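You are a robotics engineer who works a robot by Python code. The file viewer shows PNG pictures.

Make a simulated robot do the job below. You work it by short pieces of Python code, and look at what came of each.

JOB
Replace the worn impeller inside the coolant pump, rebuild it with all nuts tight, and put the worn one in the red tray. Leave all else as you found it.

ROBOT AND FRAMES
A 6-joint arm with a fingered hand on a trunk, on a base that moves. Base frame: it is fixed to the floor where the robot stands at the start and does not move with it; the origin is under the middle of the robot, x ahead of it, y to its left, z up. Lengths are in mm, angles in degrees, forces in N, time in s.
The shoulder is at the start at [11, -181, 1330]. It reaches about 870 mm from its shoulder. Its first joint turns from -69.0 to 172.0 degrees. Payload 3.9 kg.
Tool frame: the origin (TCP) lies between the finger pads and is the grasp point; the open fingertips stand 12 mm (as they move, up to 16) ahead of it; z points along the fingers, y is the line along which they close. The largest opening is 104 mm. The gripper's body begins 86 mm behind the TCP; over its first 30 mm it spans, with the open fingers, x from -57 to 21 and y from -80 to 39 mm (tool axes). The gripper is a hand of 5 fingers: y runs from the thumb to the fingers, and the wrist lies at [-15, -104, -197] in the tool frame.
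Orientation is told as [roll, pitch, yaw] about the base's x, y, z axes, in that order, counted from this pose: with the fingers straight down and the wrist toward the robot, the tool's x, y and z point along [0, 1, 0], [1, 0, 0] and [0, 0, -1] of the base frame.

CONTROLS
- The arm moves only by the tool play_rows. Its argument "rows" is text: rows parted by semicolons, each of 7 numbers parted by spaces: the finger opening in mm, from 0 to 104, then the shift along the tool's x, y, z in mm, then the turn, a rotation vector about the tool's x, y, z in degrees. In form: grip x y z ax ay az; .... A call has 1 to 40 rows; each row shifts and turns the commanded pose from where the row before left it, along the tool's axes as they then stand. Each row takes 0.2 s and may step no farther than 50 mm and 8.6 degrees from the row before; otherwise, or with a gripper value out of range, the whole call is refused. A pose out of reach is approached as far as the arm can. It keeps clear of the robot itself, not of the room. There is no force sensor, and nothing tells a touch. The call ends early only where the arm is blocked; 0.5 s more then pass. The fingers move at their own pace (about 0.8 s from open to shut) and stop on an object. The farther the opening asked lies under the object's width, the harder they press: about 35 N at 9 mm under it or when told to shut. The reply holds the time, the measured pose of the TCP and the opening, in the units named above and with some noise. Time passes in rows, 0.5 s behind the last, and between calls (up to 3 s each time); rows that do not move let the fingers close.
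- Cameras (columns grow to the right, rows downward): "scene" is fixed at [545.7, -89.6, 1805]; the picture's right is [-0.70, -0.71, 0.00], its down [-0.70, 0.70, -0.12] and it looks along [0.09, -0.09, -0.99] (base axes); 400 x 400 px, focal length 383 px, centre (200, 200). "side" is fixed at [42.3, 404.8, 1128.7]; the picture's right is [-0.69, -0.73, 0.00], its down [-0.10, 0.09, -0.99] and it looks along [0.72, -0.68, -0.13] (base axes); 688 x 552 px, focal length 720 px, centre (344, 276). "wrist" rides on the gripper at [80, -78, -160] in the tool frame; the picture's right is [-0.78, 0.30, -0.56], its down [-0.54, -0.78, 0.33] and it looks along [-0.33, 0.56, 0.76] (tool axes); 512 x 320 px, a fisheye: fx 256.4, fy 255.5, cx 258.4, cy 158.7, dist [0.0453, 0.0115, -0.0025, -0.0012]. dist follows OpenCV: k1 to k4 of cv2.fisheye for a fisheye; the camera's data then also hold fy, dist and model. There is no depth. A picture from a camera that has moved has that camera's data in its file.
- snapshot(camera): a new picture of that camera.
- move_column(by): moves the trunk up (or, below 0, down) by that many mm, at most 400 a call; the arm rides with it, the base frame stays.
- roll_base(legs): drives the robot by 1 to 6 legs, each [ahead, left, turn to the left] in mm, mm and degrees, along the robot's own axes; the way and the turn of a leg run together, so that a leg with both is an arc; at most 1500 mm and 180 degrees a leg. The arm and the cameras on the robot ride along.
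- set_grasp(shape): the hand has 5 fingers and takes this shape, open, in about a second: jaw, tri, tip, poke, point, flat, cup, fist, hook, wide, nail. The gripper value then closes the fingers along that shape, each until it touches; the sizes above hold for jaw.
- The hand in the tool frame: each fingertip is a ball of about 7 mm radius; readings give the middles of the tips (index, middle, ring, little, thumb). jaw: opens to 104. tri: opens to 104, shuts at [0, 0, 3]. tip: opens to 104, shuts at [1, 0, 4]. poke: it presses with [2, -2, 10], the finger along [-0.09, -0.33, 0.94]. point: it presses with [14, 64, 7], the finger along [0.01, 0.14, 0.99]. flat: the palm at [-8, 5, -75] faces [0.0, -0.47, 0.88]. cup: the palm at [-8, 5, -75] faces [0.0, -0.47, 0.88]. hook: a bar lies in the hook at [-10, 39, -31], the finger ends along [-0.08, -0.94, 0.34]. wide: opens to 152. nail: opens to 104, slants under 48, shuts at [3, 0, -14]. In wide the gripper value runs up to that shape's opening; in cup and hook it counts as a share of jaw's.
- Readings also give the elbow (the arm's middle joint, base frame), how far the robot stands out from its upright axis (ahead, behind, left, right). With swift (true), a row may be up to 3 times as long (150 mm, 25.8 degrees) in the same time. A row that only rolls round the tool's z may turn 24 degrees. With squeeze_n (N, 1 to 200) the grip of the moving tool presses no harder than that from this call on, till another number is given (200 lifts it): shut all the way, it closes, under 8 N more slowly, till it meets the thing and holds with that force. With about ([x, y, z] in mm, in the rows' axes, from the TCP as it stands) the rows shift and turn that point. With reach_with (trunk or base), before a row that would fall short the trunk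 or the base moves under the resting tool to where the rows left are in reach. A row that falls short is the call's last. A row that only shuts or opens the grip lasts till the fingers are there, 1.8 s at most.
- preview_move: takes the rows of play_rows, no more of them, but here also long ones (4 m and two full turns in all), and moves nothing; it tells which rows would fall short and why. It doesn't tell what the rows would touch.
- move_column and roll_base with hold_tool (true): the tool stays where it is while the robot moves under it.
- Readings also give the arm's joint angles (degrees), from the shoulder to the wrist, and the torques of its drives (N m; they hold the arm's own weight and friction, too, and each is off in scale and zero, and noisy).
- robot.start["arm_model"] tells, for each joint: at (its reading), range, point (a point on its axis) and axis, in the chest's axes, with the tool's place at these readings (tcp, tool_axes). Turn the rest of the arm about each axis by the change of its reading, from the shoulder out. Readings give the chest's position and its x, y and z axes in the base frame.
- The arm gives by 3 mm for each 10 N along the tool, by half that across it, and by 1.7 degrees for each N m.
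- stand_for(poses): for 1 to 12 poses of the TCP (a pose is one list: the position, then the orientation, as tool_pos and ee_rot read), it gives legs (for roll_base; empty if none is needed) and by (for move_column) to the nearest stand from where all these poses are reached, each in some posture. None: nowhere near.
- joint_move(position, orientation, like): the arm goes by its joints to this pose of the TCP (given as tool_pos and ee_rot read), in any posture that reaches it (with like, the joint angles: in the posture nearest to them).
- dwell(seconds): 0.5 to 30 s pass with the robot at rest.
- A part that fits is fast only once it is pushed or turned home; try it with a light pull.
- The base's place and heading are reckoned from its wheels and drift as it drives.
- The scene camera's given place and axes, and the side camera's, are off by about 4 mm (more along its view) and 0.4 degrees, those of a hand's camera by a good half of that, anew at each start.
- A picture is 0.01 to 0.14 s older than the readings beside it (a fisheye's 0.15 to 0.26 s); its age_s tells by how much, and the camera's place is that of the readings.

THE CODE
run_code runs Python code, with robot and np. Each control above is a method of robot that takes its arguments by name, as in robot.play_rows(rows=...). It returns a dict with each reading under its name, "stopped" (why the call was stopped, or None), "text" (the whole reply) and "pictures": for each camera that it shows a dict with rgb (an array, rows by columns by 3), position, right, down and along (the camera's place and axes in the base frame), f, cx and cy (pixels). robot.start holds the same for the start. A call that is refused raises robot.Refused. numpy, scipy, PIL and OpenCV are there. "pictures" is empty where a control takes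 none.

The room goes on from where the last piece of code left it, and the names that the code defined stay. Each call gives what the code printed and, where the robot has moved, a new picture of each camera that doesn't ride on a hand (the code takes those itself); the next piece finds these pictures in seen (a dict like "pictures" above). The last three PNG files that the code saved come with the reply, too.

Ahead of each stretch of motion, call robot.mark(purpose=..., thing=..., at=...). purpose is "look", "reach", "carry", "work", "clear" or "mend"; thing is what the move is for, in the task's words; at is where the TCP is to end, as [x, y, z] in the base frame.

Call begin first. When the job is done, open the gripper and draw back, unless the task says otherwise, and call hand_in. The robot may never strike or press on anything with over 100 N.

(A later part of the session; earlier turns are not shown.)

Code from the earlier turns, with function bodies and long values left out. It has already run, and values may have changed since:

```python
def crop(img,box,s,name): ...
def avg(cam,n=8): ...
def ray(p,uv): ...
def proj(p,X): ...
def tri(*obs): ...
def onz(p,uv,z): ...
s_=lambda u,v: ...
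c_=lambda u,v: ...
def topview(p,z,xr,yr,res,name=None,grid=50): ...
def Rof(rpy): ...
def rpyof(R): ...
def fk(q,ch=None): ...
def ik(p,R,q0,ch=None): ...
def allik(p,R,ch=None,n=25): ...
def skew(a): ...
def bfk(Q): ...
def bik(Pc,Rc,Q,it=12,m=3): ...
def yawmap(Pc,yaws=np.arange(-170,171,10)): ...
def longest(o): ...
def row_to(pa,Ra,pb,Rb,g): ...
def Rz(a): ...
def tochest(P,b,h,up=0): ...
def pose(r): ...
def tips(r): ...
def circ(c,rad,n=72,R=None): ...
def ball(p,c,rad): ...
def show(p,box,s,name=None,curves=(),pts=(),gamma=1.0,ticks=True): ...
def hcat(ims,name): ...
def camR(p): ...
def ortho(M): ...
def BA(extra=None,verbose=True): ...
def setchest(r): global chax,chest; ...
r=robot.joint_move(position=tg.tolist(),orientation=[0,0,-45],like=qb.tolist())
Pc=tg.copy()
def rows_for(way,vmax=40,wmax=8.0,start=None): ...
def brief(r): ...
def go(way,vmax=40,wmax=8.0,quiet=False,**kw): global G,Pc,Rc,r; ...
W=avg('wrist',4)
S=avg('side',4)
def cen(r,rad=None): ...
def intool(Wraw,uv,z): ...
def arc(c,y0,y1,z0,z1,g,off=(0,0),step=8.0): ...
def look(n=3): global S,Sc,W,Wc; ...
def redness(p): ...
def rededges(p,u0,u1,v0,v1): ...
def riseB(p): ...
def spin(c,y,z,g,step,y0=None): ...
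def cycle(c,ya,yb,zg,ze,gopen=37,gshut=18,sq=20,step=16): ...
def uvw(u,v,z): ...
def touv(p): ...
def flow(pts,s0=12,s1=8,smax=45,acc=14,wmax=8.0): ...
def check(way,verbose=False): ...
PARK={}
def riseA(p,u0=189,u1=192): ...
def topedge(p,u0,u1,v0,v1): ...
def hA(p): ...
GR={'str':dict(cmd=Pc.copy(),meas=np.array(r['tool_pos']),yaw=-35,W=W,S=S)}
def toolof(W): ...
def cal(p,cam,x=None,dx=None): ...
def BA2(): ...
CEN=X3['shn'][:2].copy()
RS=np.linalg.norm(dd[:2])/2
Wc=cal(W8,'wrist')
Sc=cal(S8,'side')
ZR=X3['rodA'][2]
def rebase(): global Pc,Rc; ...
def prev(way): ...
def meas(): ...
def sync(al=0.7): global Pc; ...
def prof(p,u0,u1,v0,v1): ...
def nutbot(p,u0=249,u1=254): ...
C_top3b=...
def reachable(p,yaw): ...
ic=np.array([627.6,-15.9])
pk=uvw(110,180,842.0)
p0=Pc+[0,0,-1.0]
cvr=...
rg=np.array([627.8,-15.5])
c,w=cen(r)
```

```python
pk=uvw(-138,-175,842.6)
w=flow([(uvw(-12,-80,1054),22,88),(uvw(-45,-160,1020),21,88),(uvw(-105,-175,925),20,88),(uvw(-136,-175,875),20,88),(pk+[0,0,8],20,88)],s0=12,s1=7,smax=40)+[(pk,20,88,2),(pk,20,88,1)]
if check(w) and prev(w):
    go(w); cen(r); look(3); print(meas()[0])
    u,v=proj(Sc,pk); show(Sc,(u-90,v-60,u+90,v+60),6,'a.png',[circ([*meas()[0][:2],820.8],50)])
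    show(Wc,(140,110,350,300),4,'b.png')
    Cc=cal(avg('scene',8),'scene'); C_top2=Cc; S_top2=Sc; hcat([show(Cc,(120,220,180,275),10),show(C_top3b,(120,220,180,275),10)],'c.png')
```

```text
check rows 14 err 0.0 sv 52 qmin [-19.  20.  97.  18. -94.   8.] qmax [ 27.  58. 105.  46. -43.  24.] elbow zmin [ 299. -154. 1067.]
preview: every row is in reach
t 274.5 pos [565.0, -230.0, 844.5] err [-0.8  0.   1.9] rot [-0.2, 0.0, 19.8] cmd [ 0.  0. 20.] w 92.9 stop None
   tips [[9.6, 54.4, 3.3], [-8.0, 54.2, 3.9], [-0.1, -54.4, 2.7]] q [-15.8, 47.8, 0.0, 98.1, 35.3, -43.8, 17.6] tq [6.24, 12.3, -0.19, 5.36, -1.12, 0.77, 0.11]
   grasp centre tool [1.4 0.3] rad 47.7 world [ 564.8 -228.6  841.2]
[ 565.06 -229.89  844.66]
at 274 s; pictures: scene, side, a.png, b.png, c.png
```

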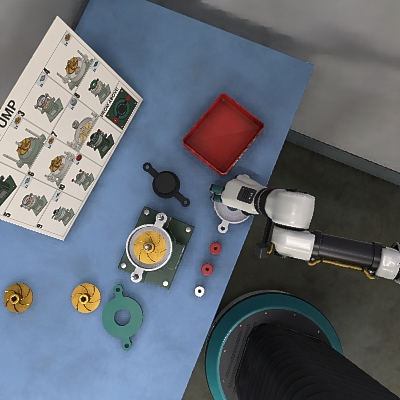

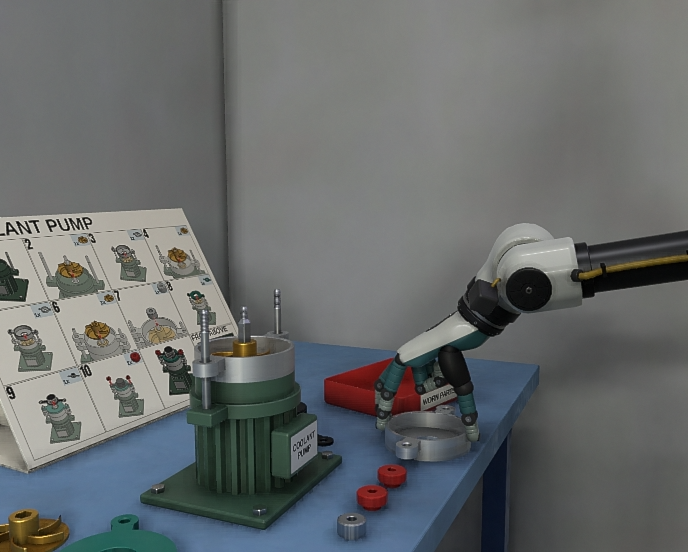

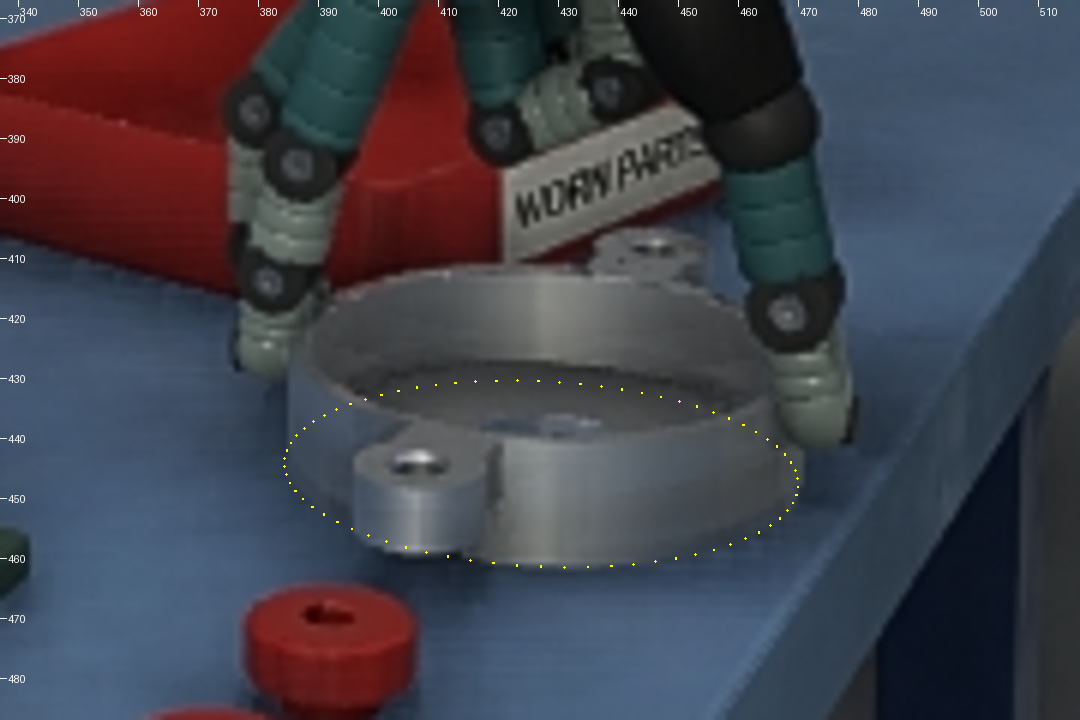

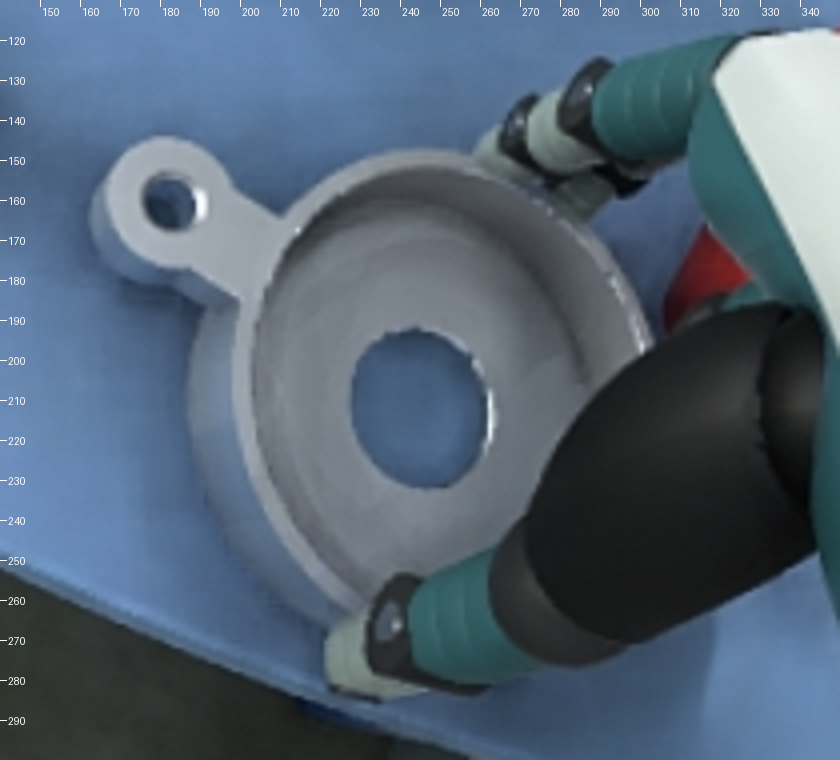

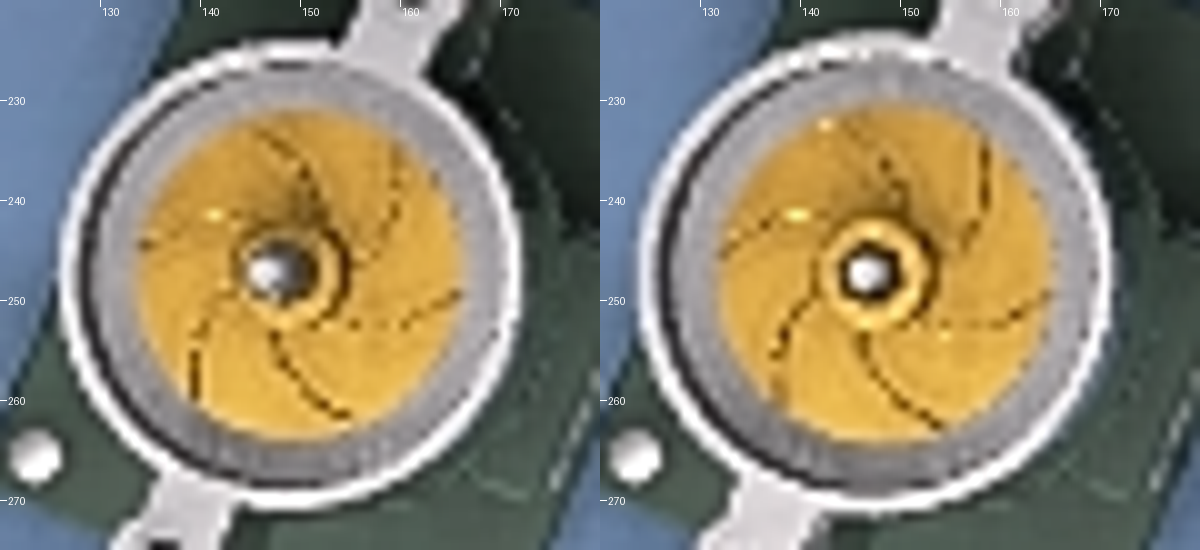

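```python
p0=Pc+[0,0,-1.2]
robot.mark(purpose='clear',thing='upper stage ring',at=(p0+[0,0,30]).tolist())
go([(p0,20,88,1),(p0,20,104,1),(p0,20,104,1)]); look(4); PARK['ring2']=dict(cmd=Pc.copy(),meas=Wc['tool'][0],yaw=20,W=W); print(PARK['ring2']['meas'])
sync(0.5)
w=flow([(Pc+[0,0,28],20,104),(uvw(-100,-165,935),22,80),(uvw(-50,-125,1020),26,45),(uvw(-12,-35,1044),29,38),([*ic,1020],30,38),([*ic,992],30,38)],s0=8,s1=7)
w+=[(w[-1][0],30,38,2)]
if check(w) and prev(w):
    robot.mark(purpose='reach',thing='middle impeller',at=[628,-16,966])
    go(w); look(6); tp,tR=Wc['tool']; print(tp)
    cvs=[circ([*CEN,968.7],11.8,36),circ([*CEN,1004.6],3,16),circ([*CEN,946.5],36)]
    show(Wc,(180,160,290,270),9,'b.png',cvs)
    Cc=cal(avg('scene',6),'scene'); topview(Cc,821,(480,830),(-400,-60),0.35,'a.png')
```

```text
t 276.3 pos [564.6, -229.8, 843.3] err [-1.2  0.2  1.9] rot [-0.2, 0.0, 19.8] cmd [ 0.  0. 20.] w 104.0 stop None
   tips [[9.1, 59.2, 3.7], [-8.6, 58.8, 4.3], [0.2, -60.0, 2.2]] q [-15.7, 47.6, 0.0, 97.9, 35.3, -43.7, 17.4] tq [5.08, 11.81, 0.26, 4.61, -0.94, 0.56, -0.06]
[ 565.25 -230.03  843.  ]
sync [-1.1 -0.   0.4]
check rows 12 err 0.0 sv 52 qmin [-19.  17.  99.  19. -91.  -0.] qmax [ 26.  57. 107.  46. -43.  24.] elbow zmin [ 274. -153. 1050.]
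preview: every row is in reach
t 279.7 pos [627.7, -17.7, 993.0] err [ 0.1 -1.8  1. ] rot [0.1, -0.1, 29.7] cmd [ 0.  0. 30.] w 37.3 stop None
   tips [[8.6, 26.4, 4.0], [-9.5, 25.2, 3.3], [-0.3, -26.8, 3.0]] q [22.7, 17.3, 0.0, 101.4, 18.9, -86.3, 0.1] tq [12.5, 5.54, 0.26, 6.75, -0.53, 0.67, 0.05]
[627.84 -16.79 993.23]
at 280 s; pictures: scene, side, b.png, a.png
```

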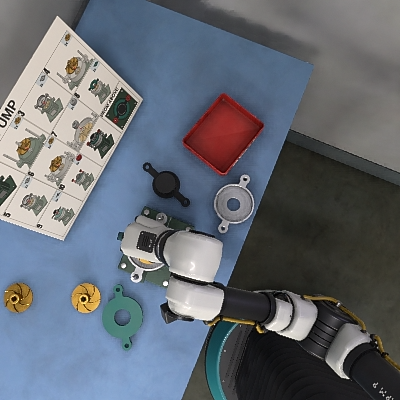

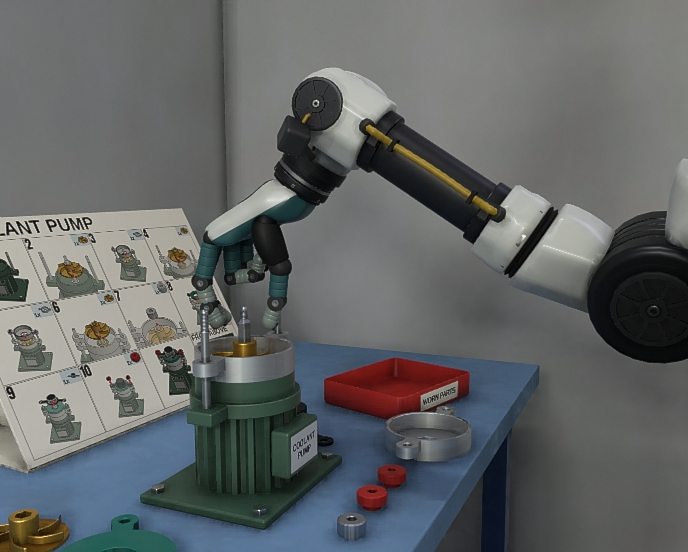

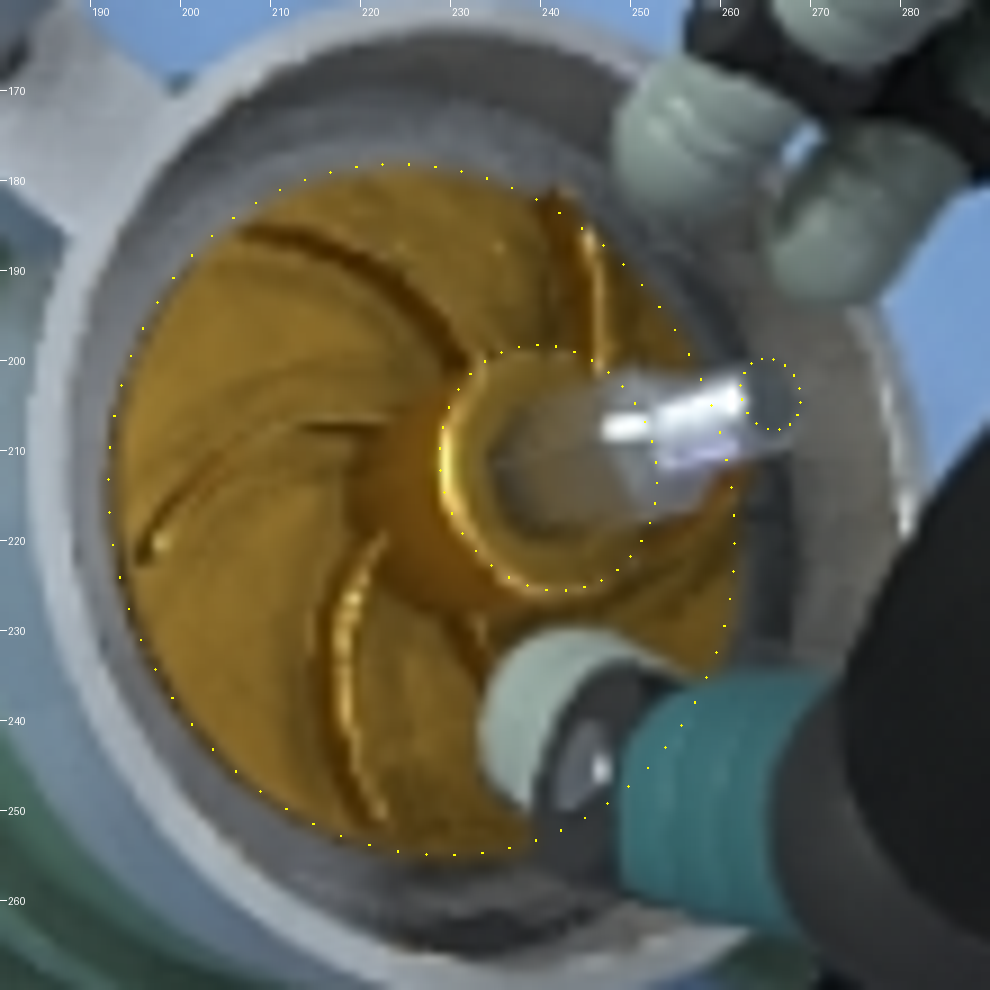

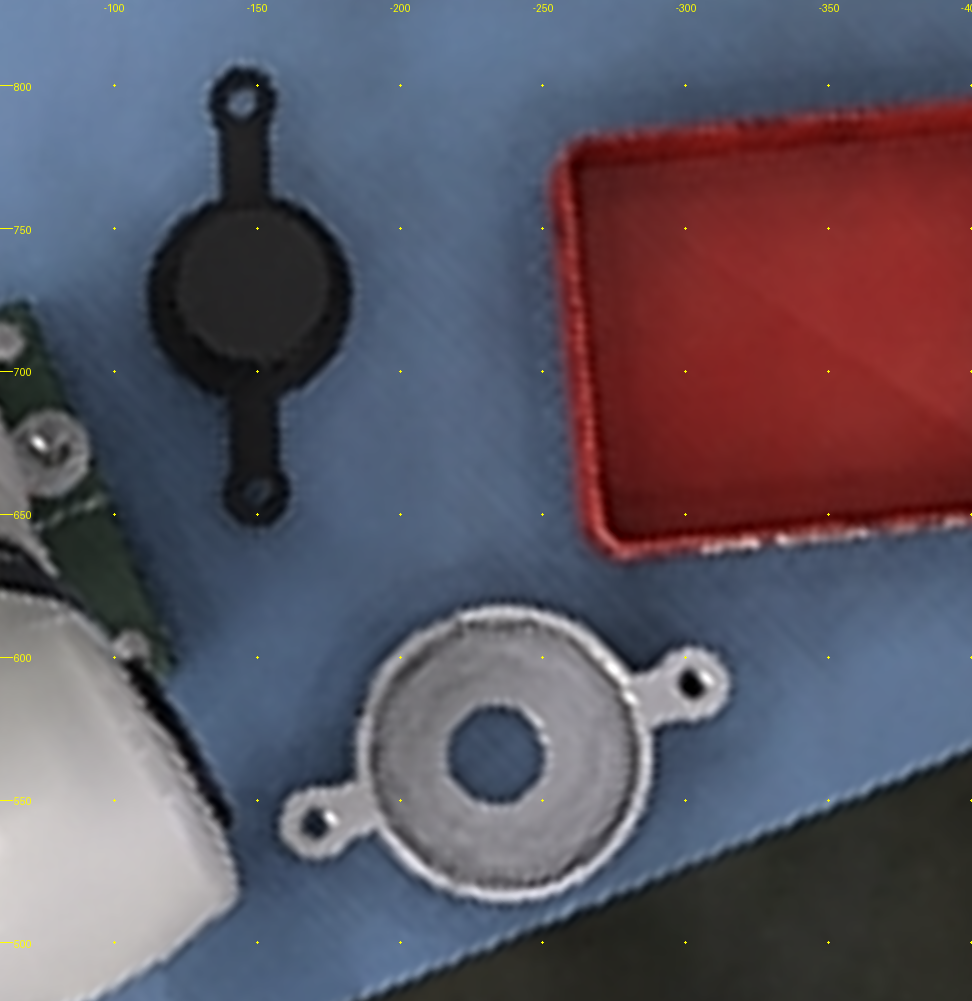

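```python
W12=W; sync(0.7)
go([([*ic,978],30,36,1),([*ic,964.8],30,35,2),([*ic,964.8],30,14,1)],squeeze_n=14); c,w=cen(r); look(4)
GR['imp2']=dict(cmd=Pc.copy(),meas=Wc['tool'][0],yaw=30,W=W,S=S); print(Wc['tool'][0])
show(Wc,(180,150,310,270),6,'c.png',cvs)
if np.abs(c).max()<2.5:
    robot.mark(purpose='carry',thing='middle impeller to the table',at=[670,-210,843])
    go([([*ic,z],30,14,1) for z in (968,974,984,996,1010,1024,1038,1048,1052,1052)]); cen(r); look(4)
    GR['imp2']['Wup']=W; GR['imp2']['Sup']=S; print(Wc['tool'][0])
    show(Sc,(180,230,310,345),8,'a.png')
    show(Wc,(180,150,310,270),7,'b.png')
```

```text
sync [-0.1 -1.3 -0.1]
t 281.7 pos [629.0, -16.7, 967.8] err [ 1.4 -0.8  3. ] rot [0.1, 0.0, 29.7] cmd [ 0.  0. 30.] w 18.7 stop None
   tips [[9.3, 13.6, 3.9], [-8.8, 13.8, 3.5], [0.3, -17.0, 2.8]] q [21.1, 16.4, 0.0, 98.6, 18.1, -82.1, -1.0] tq [13.29, 4.72, 0.26, 6.77, -0.42, 1.13, 0.03]
   grasp centre tool [ 0.1 -0.3] rad 9.7 world [628.7 -16.8 964.4]
[628.51 -16.33 966.74]
t 283.9 pos [627.9, -14.3, 1052.3] err [0.3 1.6 0.3] rot [0.1, -0.1, 29.7] cmd [ 0.  0. 30.] w 17.4 stop None
   tips [[8.7, 15.2, 3.9], [-7.6, 13.0, 3.6], [0.3, -15.8, 3.3]] q [28.3, 18.3, 0.0, 105.1, 20.3, -95.3, 1.8] tq [14.76, 5.71, -0.12, 6.53, -0.66, 0.8, 0.0]
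   grasp centre tool [2.4 0.3] rad 9.2 world [ 626.9  -12.1 1048.7]
[ 628.2   -15.22 1052.73]
at 284 s; pictures: scene, side, c.png, a.png, b.png
```

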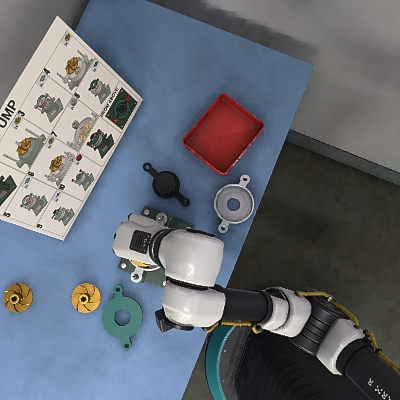

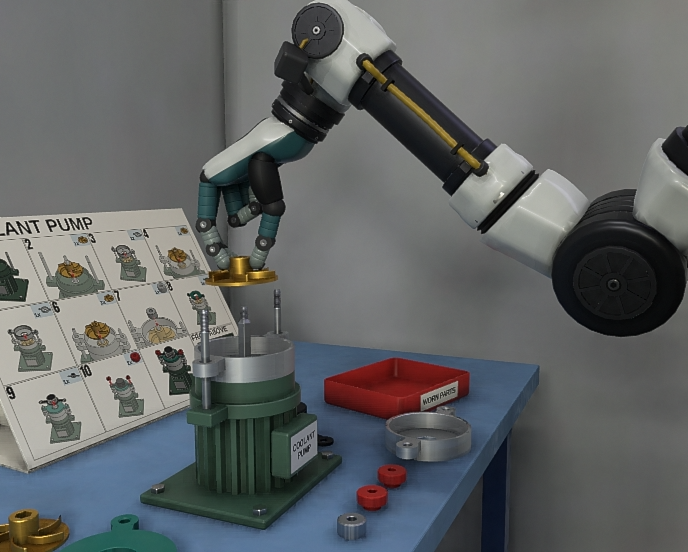

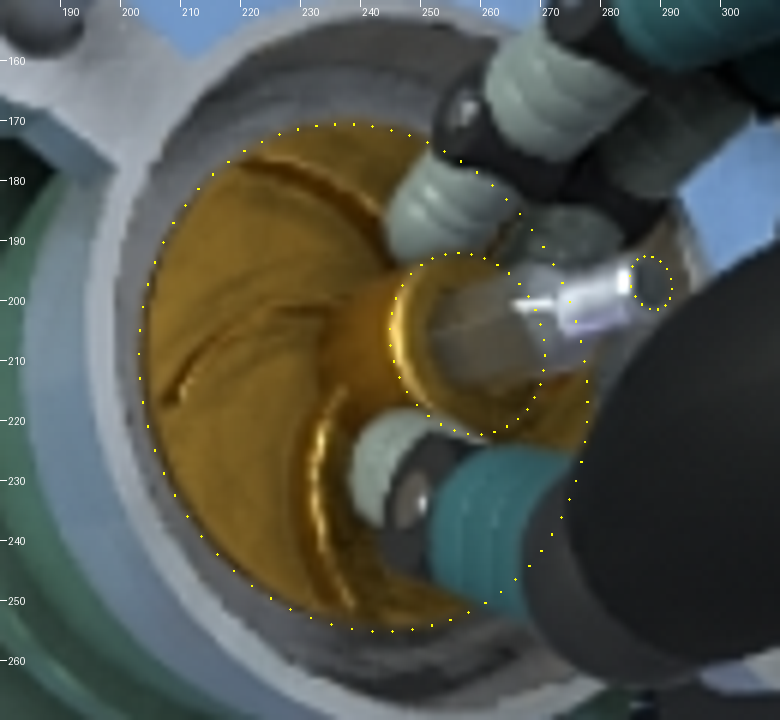

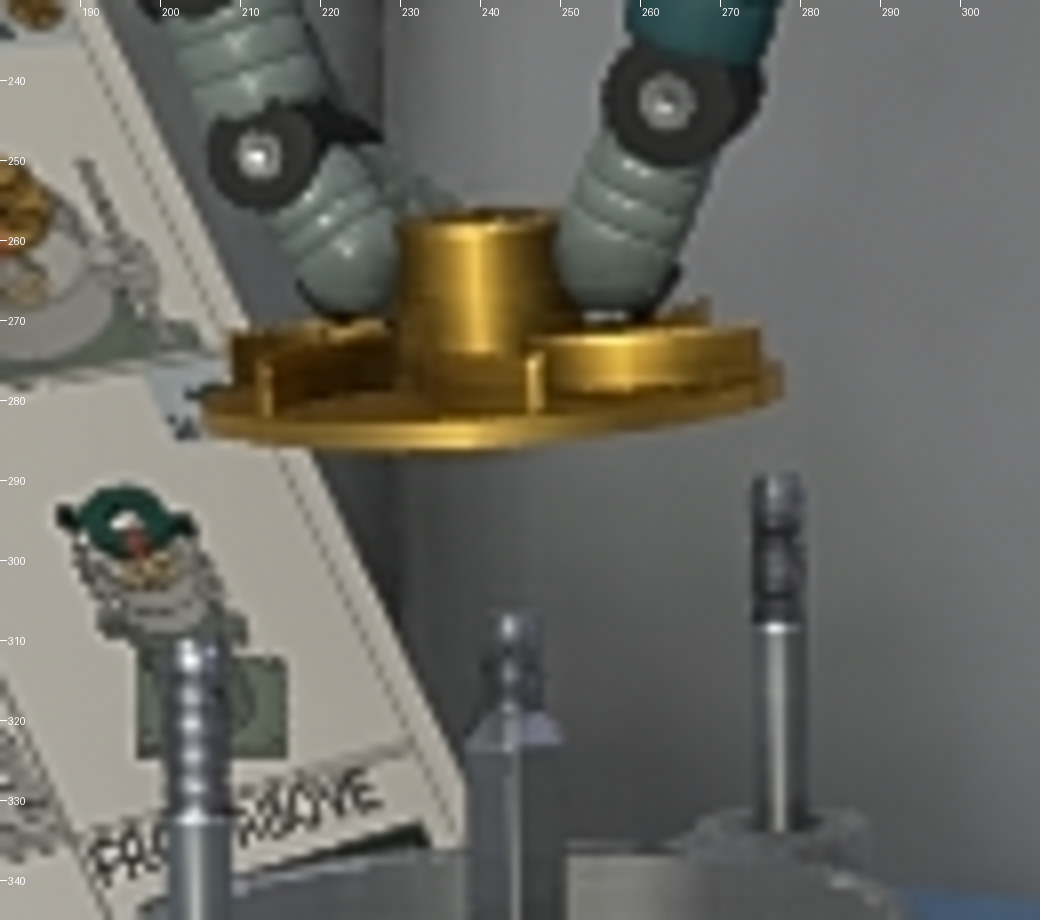

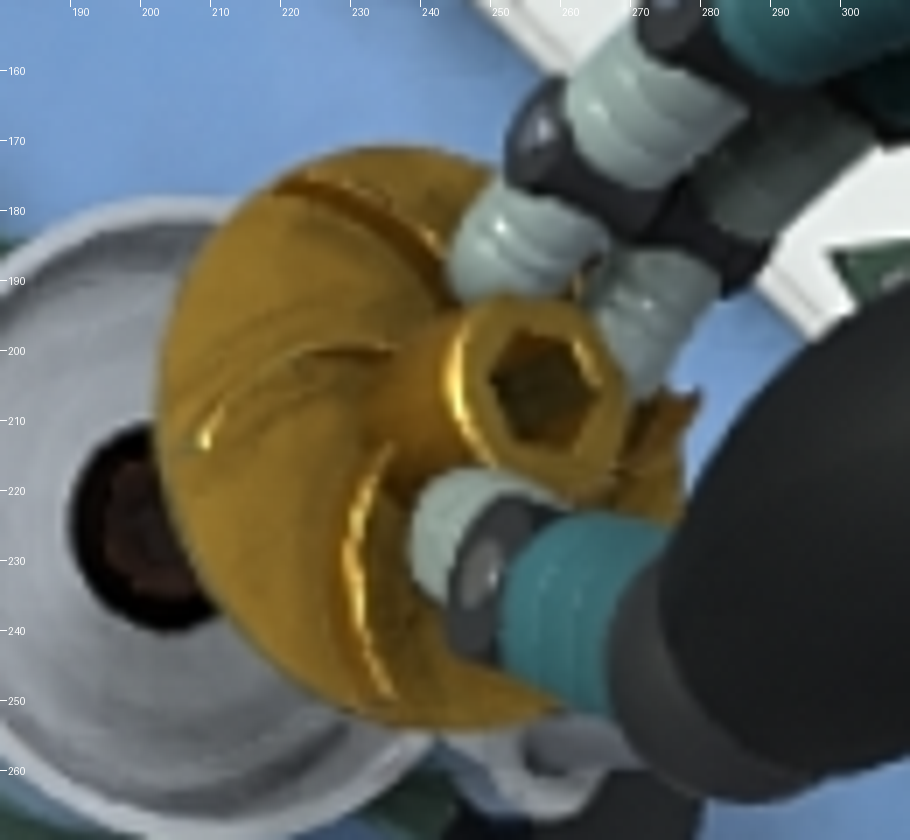

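```python
pk=np.array([670.5,-211.0,842.4])
w=flow([([645,-100,1054],30,14),([667,-195,1015],30,14),([670.5,-211,930],30,14),(pk+[0,0,8],30,14)],s0=12,s1=7,smax=40)+[(pk,30,14,2),(pk,30,14,1)]
if check(w) and prev(w):
    go(w); cen(r); look(3); print(meas()[0])
    u,v=proj(Sc,pk); show(Sc,(u-70,v-50,u+70,v+50),7,'a.png',[circ([*meas()[0][:2],820.8],36)])
    show(Wc,(160,130,330,290),5,'b.png')
```

```text
check rows 13 err 0.0 sv 60 qmin [ 13.  24.  68.  26. -93. -22.] qmax [ 27.  52. 105.  54. -53.   5.] elbow zmin [ 301. -174. 1073.]
preview: every row is in reach
t 287.0 pos [670.4, -211.3, 843.0] err [-0.1 -0.3  0.6] rot [0.1, -0.1, 29.7] cmd [ 0.  0. 30.] w 17.4 stop None
   tips [[8.7, 15.2, 3.9], [-7.1, 12.8, 2.6], [0.0, -15.5, 2.3]] q [14.9, 38.1, 0.0, 70.3, 48.2, -53.5, -19.7] tq [12.04, 12.2, 0.5, 5.73, -0.6, 0.8, -0.05]
   grasp centre tool [2.9 0.3] rad 9.0 world [ 669.2 -208.7  840.1]
[ 670.53 -211.31  842.98]
at 287 s; pictures: scene, side, a.png, b.png
```

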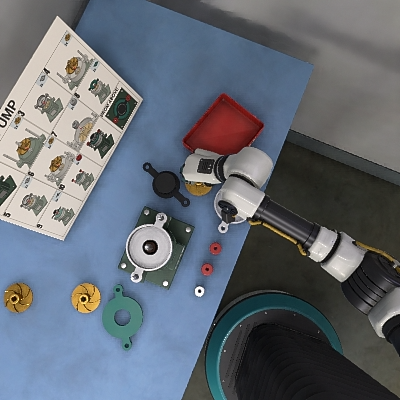

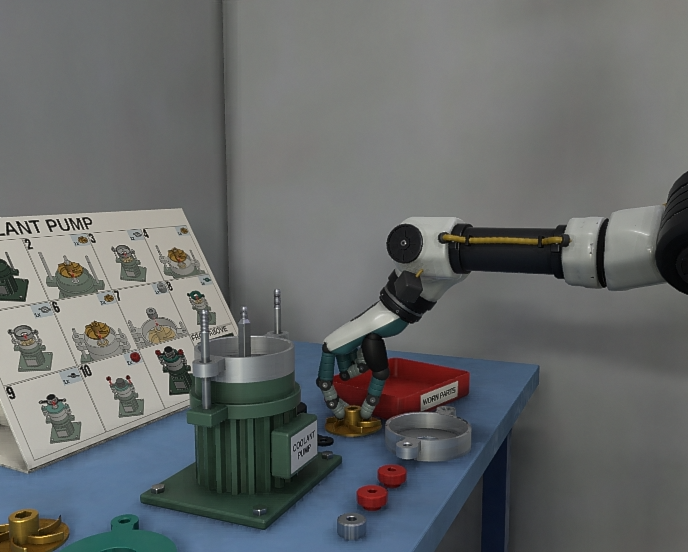

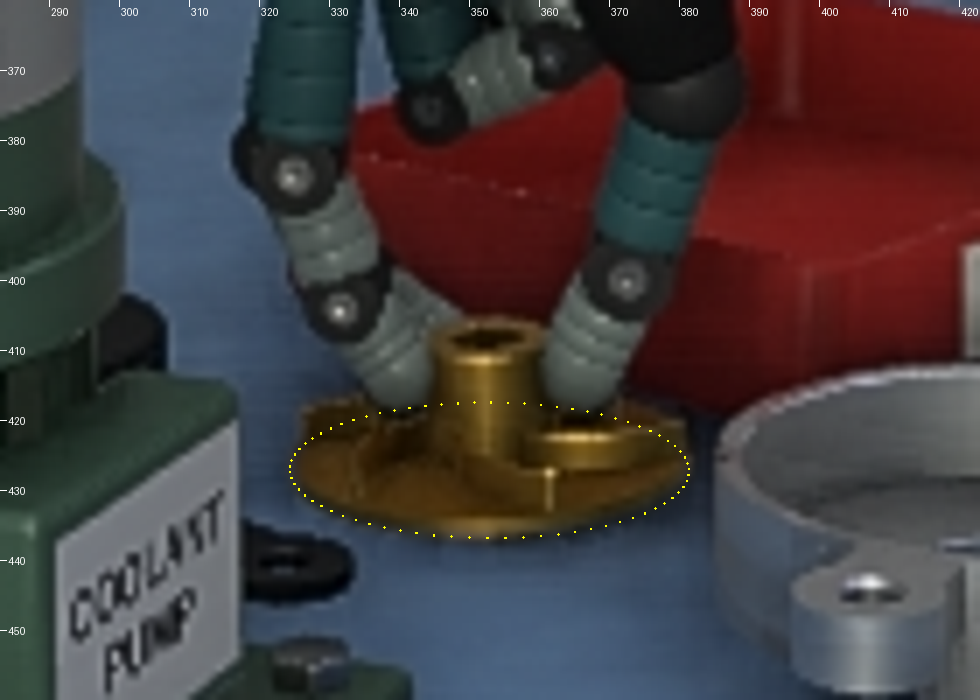

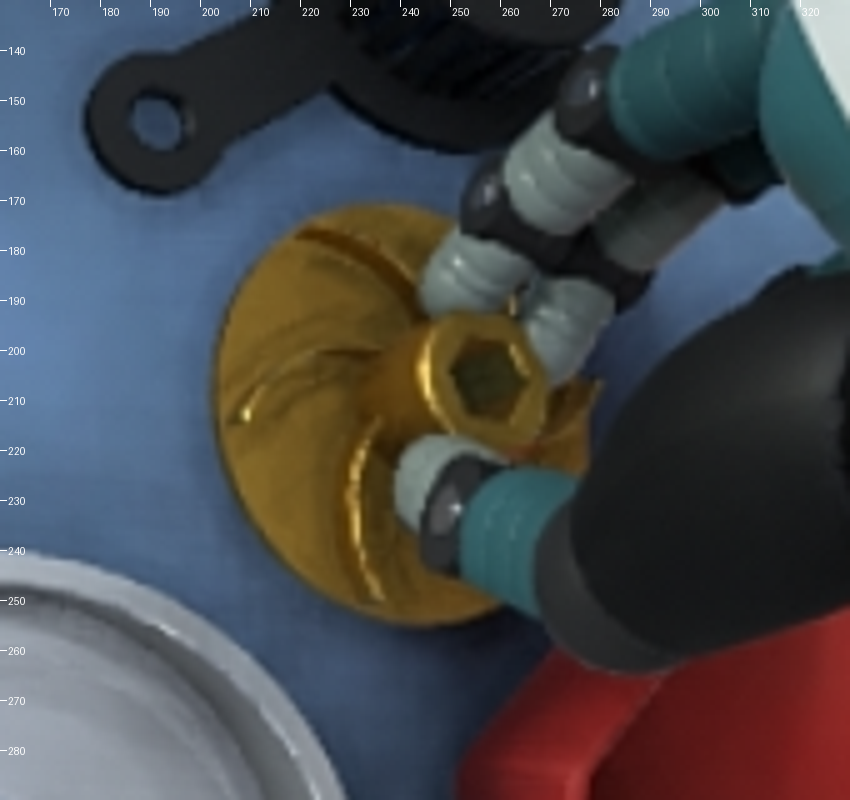

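```python
robot.mark(purpose='clear',thing='middle impeller',at=(Pc+[0,0,30]).tolist())
go([(Pc,30,36,1),(Pc,30,36,1)]); look(4); PARK['imp2']=dict(cmd=Pc.copy(),meas=Wc['tool'][0],yaw=30,W=W); print(PARK['imp2']['meas'])
w=flow([(Pc+[0,0,35],30,38),([668,-205,950],28,70),([655,-150,1035],25,104),([634,-45,1046],22.3,104),([*rg,1018],22.3,104),([*rg,986],22.3,104)],s0=10,s1=7)
w+=[(w[-1][0],22.3,104,2)]
if check(w) and prev(w):
    robot.mark(purpose='reach',thing='lower stage ring',at=[628,-16,961])
    go(w); look(4); tp,tR=Wc['tool']; T=tp+np.array(r['fingertips'])[[0,1,4]]@tR.T; print(tp)
    cvr=[circ([*CEN,963.3],50),circ([*CEN,963.3],46),circ(uvw(0,RS,ZR),3.5,16),circ(uvw(0,-RS,ZR),3.5,16),circ([*CEN,1004.6],3,16)]
    show(Sc,(170,270,320,390),7,'a.png',[ball(Sc,t,7) for t in T]+cvr)
    show(Wc,(140,110,350,300),5,'b.png',[ball(Wc,t,7) for t in T]+cvr)
```

```text
t 288.5 pos [670.3, -210.8, 844.3] err [-0.2  0.2  1.9] rot [0.1, -0.1, 29.7] cmd [ 0.  0. 30.] w 37.5 stop None
   tips [[8.7, 24.7, 4.0], [-7.6, 24.6, 4.4], [-0.1, -26.3, 2.8]] q [14.9, 38.0, 0.0, 70.4, 48.1, -53.5, -19.7] tq [11.0, 11.6, 0.4, 5.68, -0.65, 0.55, 0.03]
[ 670.55 -211.07  843.98]
check rows 12 err 0.0 sv 64 qmin [ 13.  15.  71.  12. -92. -19.] qmax [ 25.  49. 105.  50. -55.  10.] elbow zmin [ 266. -139. 1044.]
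preview: every row is in reach
t 291.6 pos [627.5, -14.7, 987.0] err [-0.3  0.8  1. ] rot [0.0, 0.3, 22.0] cmd [ 0.   0.  22.3] w 99.0 stop None
   tips [[9.4, 57.4, 2.7], [-9.4, 58.2, 4.0], [-0.5, -59.6, 0.5]] q [22.6, 14.1, 0.0, 100.5, 11.3, -86.0, 5.8] tq [13.36, 4.03, 0.14, 6.38, -0.74, 0.56, 0.04]
[628.23 -15.3  987.23]
at 292 s; pictures: scene, side, a.png, b.png
```

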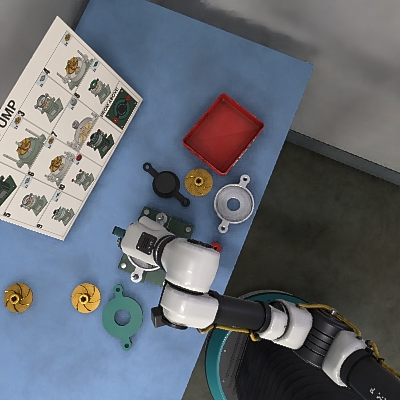

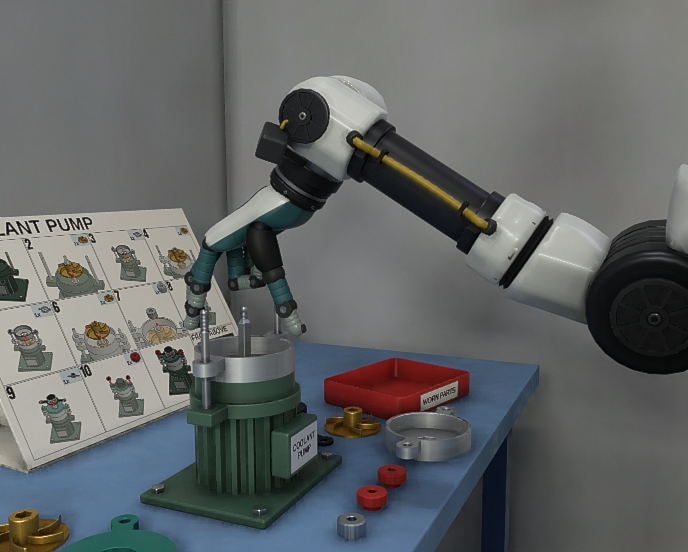

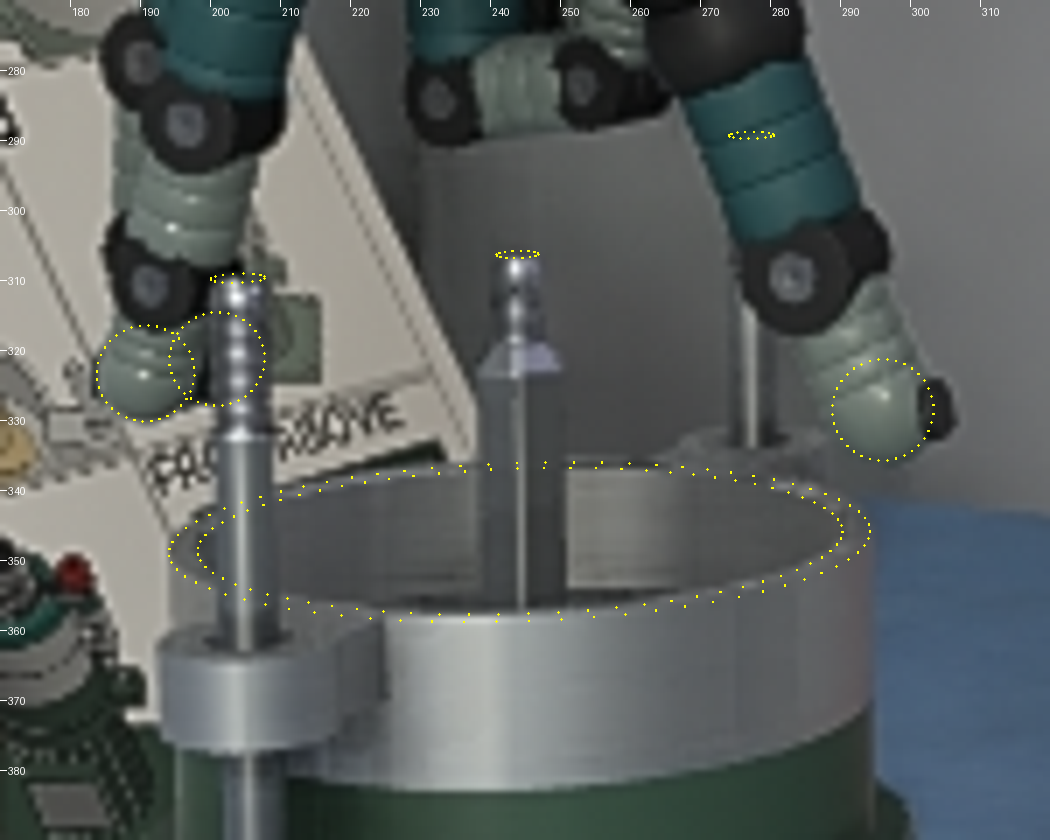

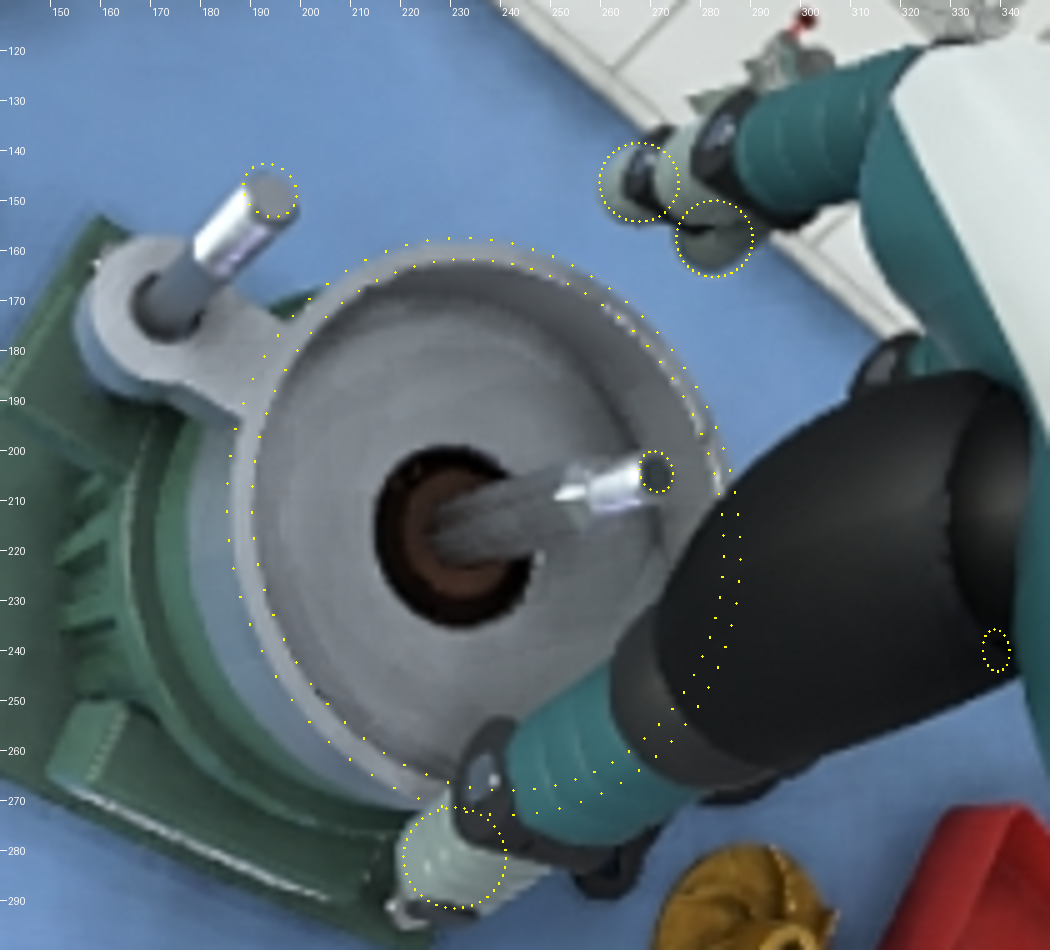

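```python
W13=W
rg=np.array([627.5,-15.9])
go([([*rg,972],22.3,104,1),([*rg,960.0],22.3,104,2),([*rg,960.0],22.3,104,1),([*rg,960.0],22.3,88,1)],squeeze_n=20); c,w=cen(r); look(3)
GR['ring1']=dict(cmd=Pc.copy(),meas=Wc['tool'][0],yaw=22.3,W=W,S=S); print(Wc['tool'][0])
show(Wc,(140,110,350,300),4,'c.png',cvr)
if abs(c[1])<2:
    robot.mark(purpose='carry',thing='lower stage ring to the table',at=uvw(-122,170,844).tolist())
    go([([*rg,z],22.3,88,1) for z in (963,969,978,990,1003,1017,1031,1043,1051,1053)]); cen(r); look(3)
    GR['ring1']['Wup']=W; GR['ring1']['Sup']=S; print(Wc['tool'][0])
    show(Sc,(170,220,320,410),6,'a.png')
    pk=uvw(-122,170,842.6)
    w=flow([(uvw(-45,65,1054),46,88),(uvw(-100,140,1030),70,88),(uvw(-120,168,950),80,88),(pk+[0,0,8],82,88)],s0=12,s1=7,smax=40)+[(pk,82,88,2),(pk,82,88,1)]
    check(w); prev(w)
```

```text
t 293.3 pos [628.3, -15.4, 963.0] err [0.8 0.5 3. ] rot [0.0, 0.3, 22.0] cmd [ 0.   0.  22.3] w 97.1 stop None
   tips [[8.6, 56.4, 4.1], [-9.4, 53.9, 5.6], [-0.1, -56.6, 2.6]] q [20.8, 13.5, 0.0, 97.9, 10.6, -81.6, 5.3] tq [11.97, 4.95, 0.64, 6.62, -0.75, 0.64, -0.04]
   grasp centre tool [ 7.3 -0.3] rad 49.8 world [625.2  -8.8 958.9]
[628.09 -15.46 961.52]
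t 295.7 pos [627.9, -15.1, 1054.1] err [0.4 0.8 1.1] rot [0.0, 0.4, 22.0] cmd [ 0.   0.  22.3] w 95.7 stop None
   tips [[8.9, 55.2, 3.7], [-9.0, 54.6, 3.1], [-0.4, -54.8, 3.5]] q [28.8, 15.1, 0.0, 105.0, 12.6, -96.5, 6.7] tq [15.24, 4.12, 0.17, 6.76, -0.77, 0.8, 0.1]
   grasp centre tool [1.8 0.4] rad 48.3 world [ 627.6  -13.3 1050.7]
[ 628.18  -15.41 1054.21]
check rows 14 err 0.0 sv 60 qmin [   6.   -0.  103.   18. -109.  -52.] qmax [ 27.  17. 123.  32. -86.   3.] elbow zmin [ 152.  -96. 1003.]
preview: every row is in reach
at 296 s; pictures: scene, side, c.png, a.png
```

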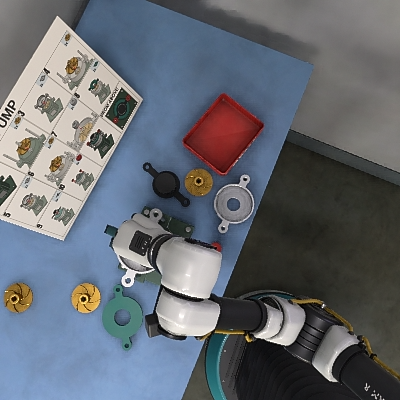

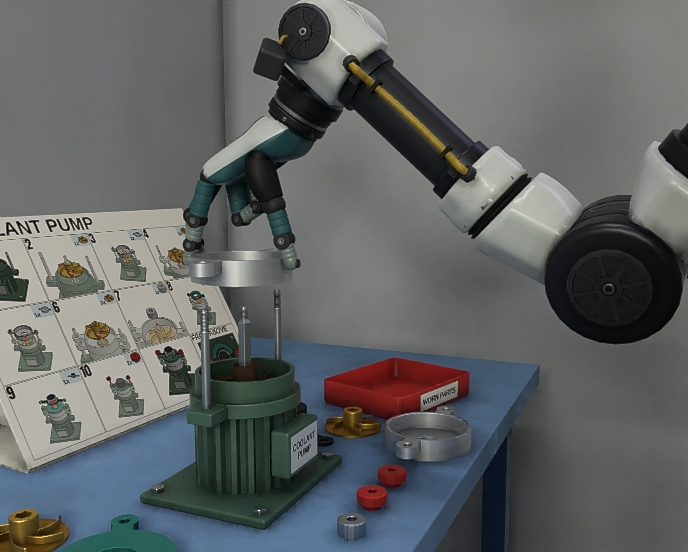

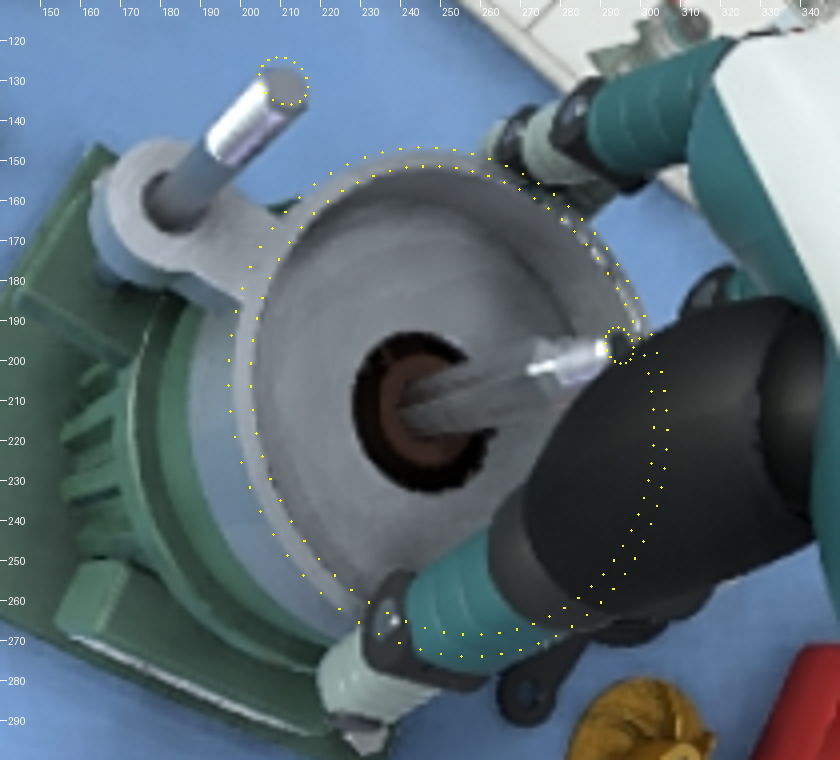

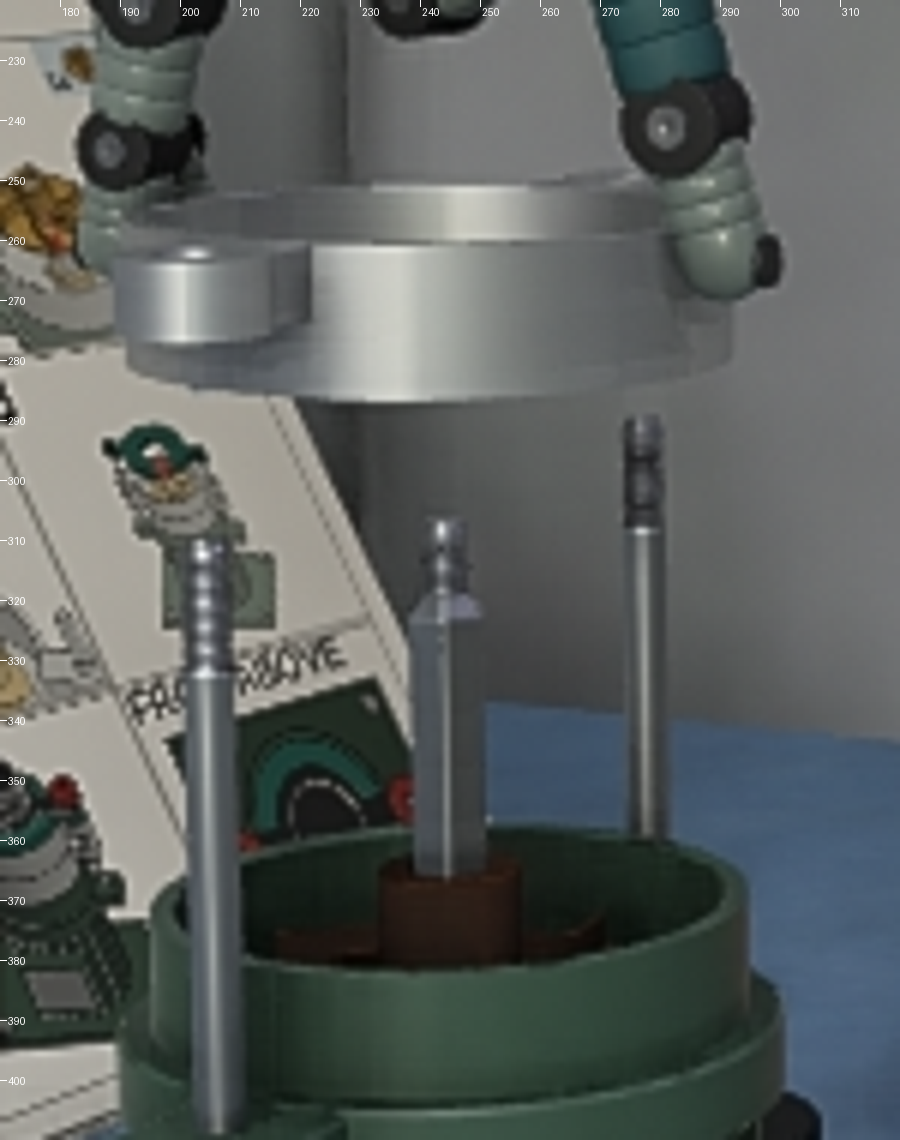

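```python
go(w); cen(r); look(3); print(meas()[0])
show(Wc,(120,90,370,320),4,'b.png',[circ([*meas()[0][:2],845.8],50)])
Cc=cal(avg('scene',8),'scene'); C_top1=Cc; S_top1=Sc; hcat([show(Cc,(120,220,180,275),10),show(Cc,(0,270,50,325),10)],'c.png')
```

```text
t 299.1 pos [450.2, 96.5, 843.1] err [-0.7  0.8  0.5] rot [0.0, -0.2, 81.8] cmd [ 0.  0. 82.] w 95.5 stop None
   tips [[8.8, 53.4, 4.4], [-9.7, 53.2, 5.0], [0.9, -54.4, 3.5]] q [6.0, -1.4, 0.0, 102.7, 28.5, -86.3, -52.1] tq [10.32, -0.66, 0.53, 7.55, -0.05, 0.56, 0.02]
   grasp centre tool [ 0.1 -0.2] rad 47.3 world [450.1  96.4 838.8]
[450.87  96.86 843.24]
at 299 s; pictures: scene, side, b.png, c.png
```

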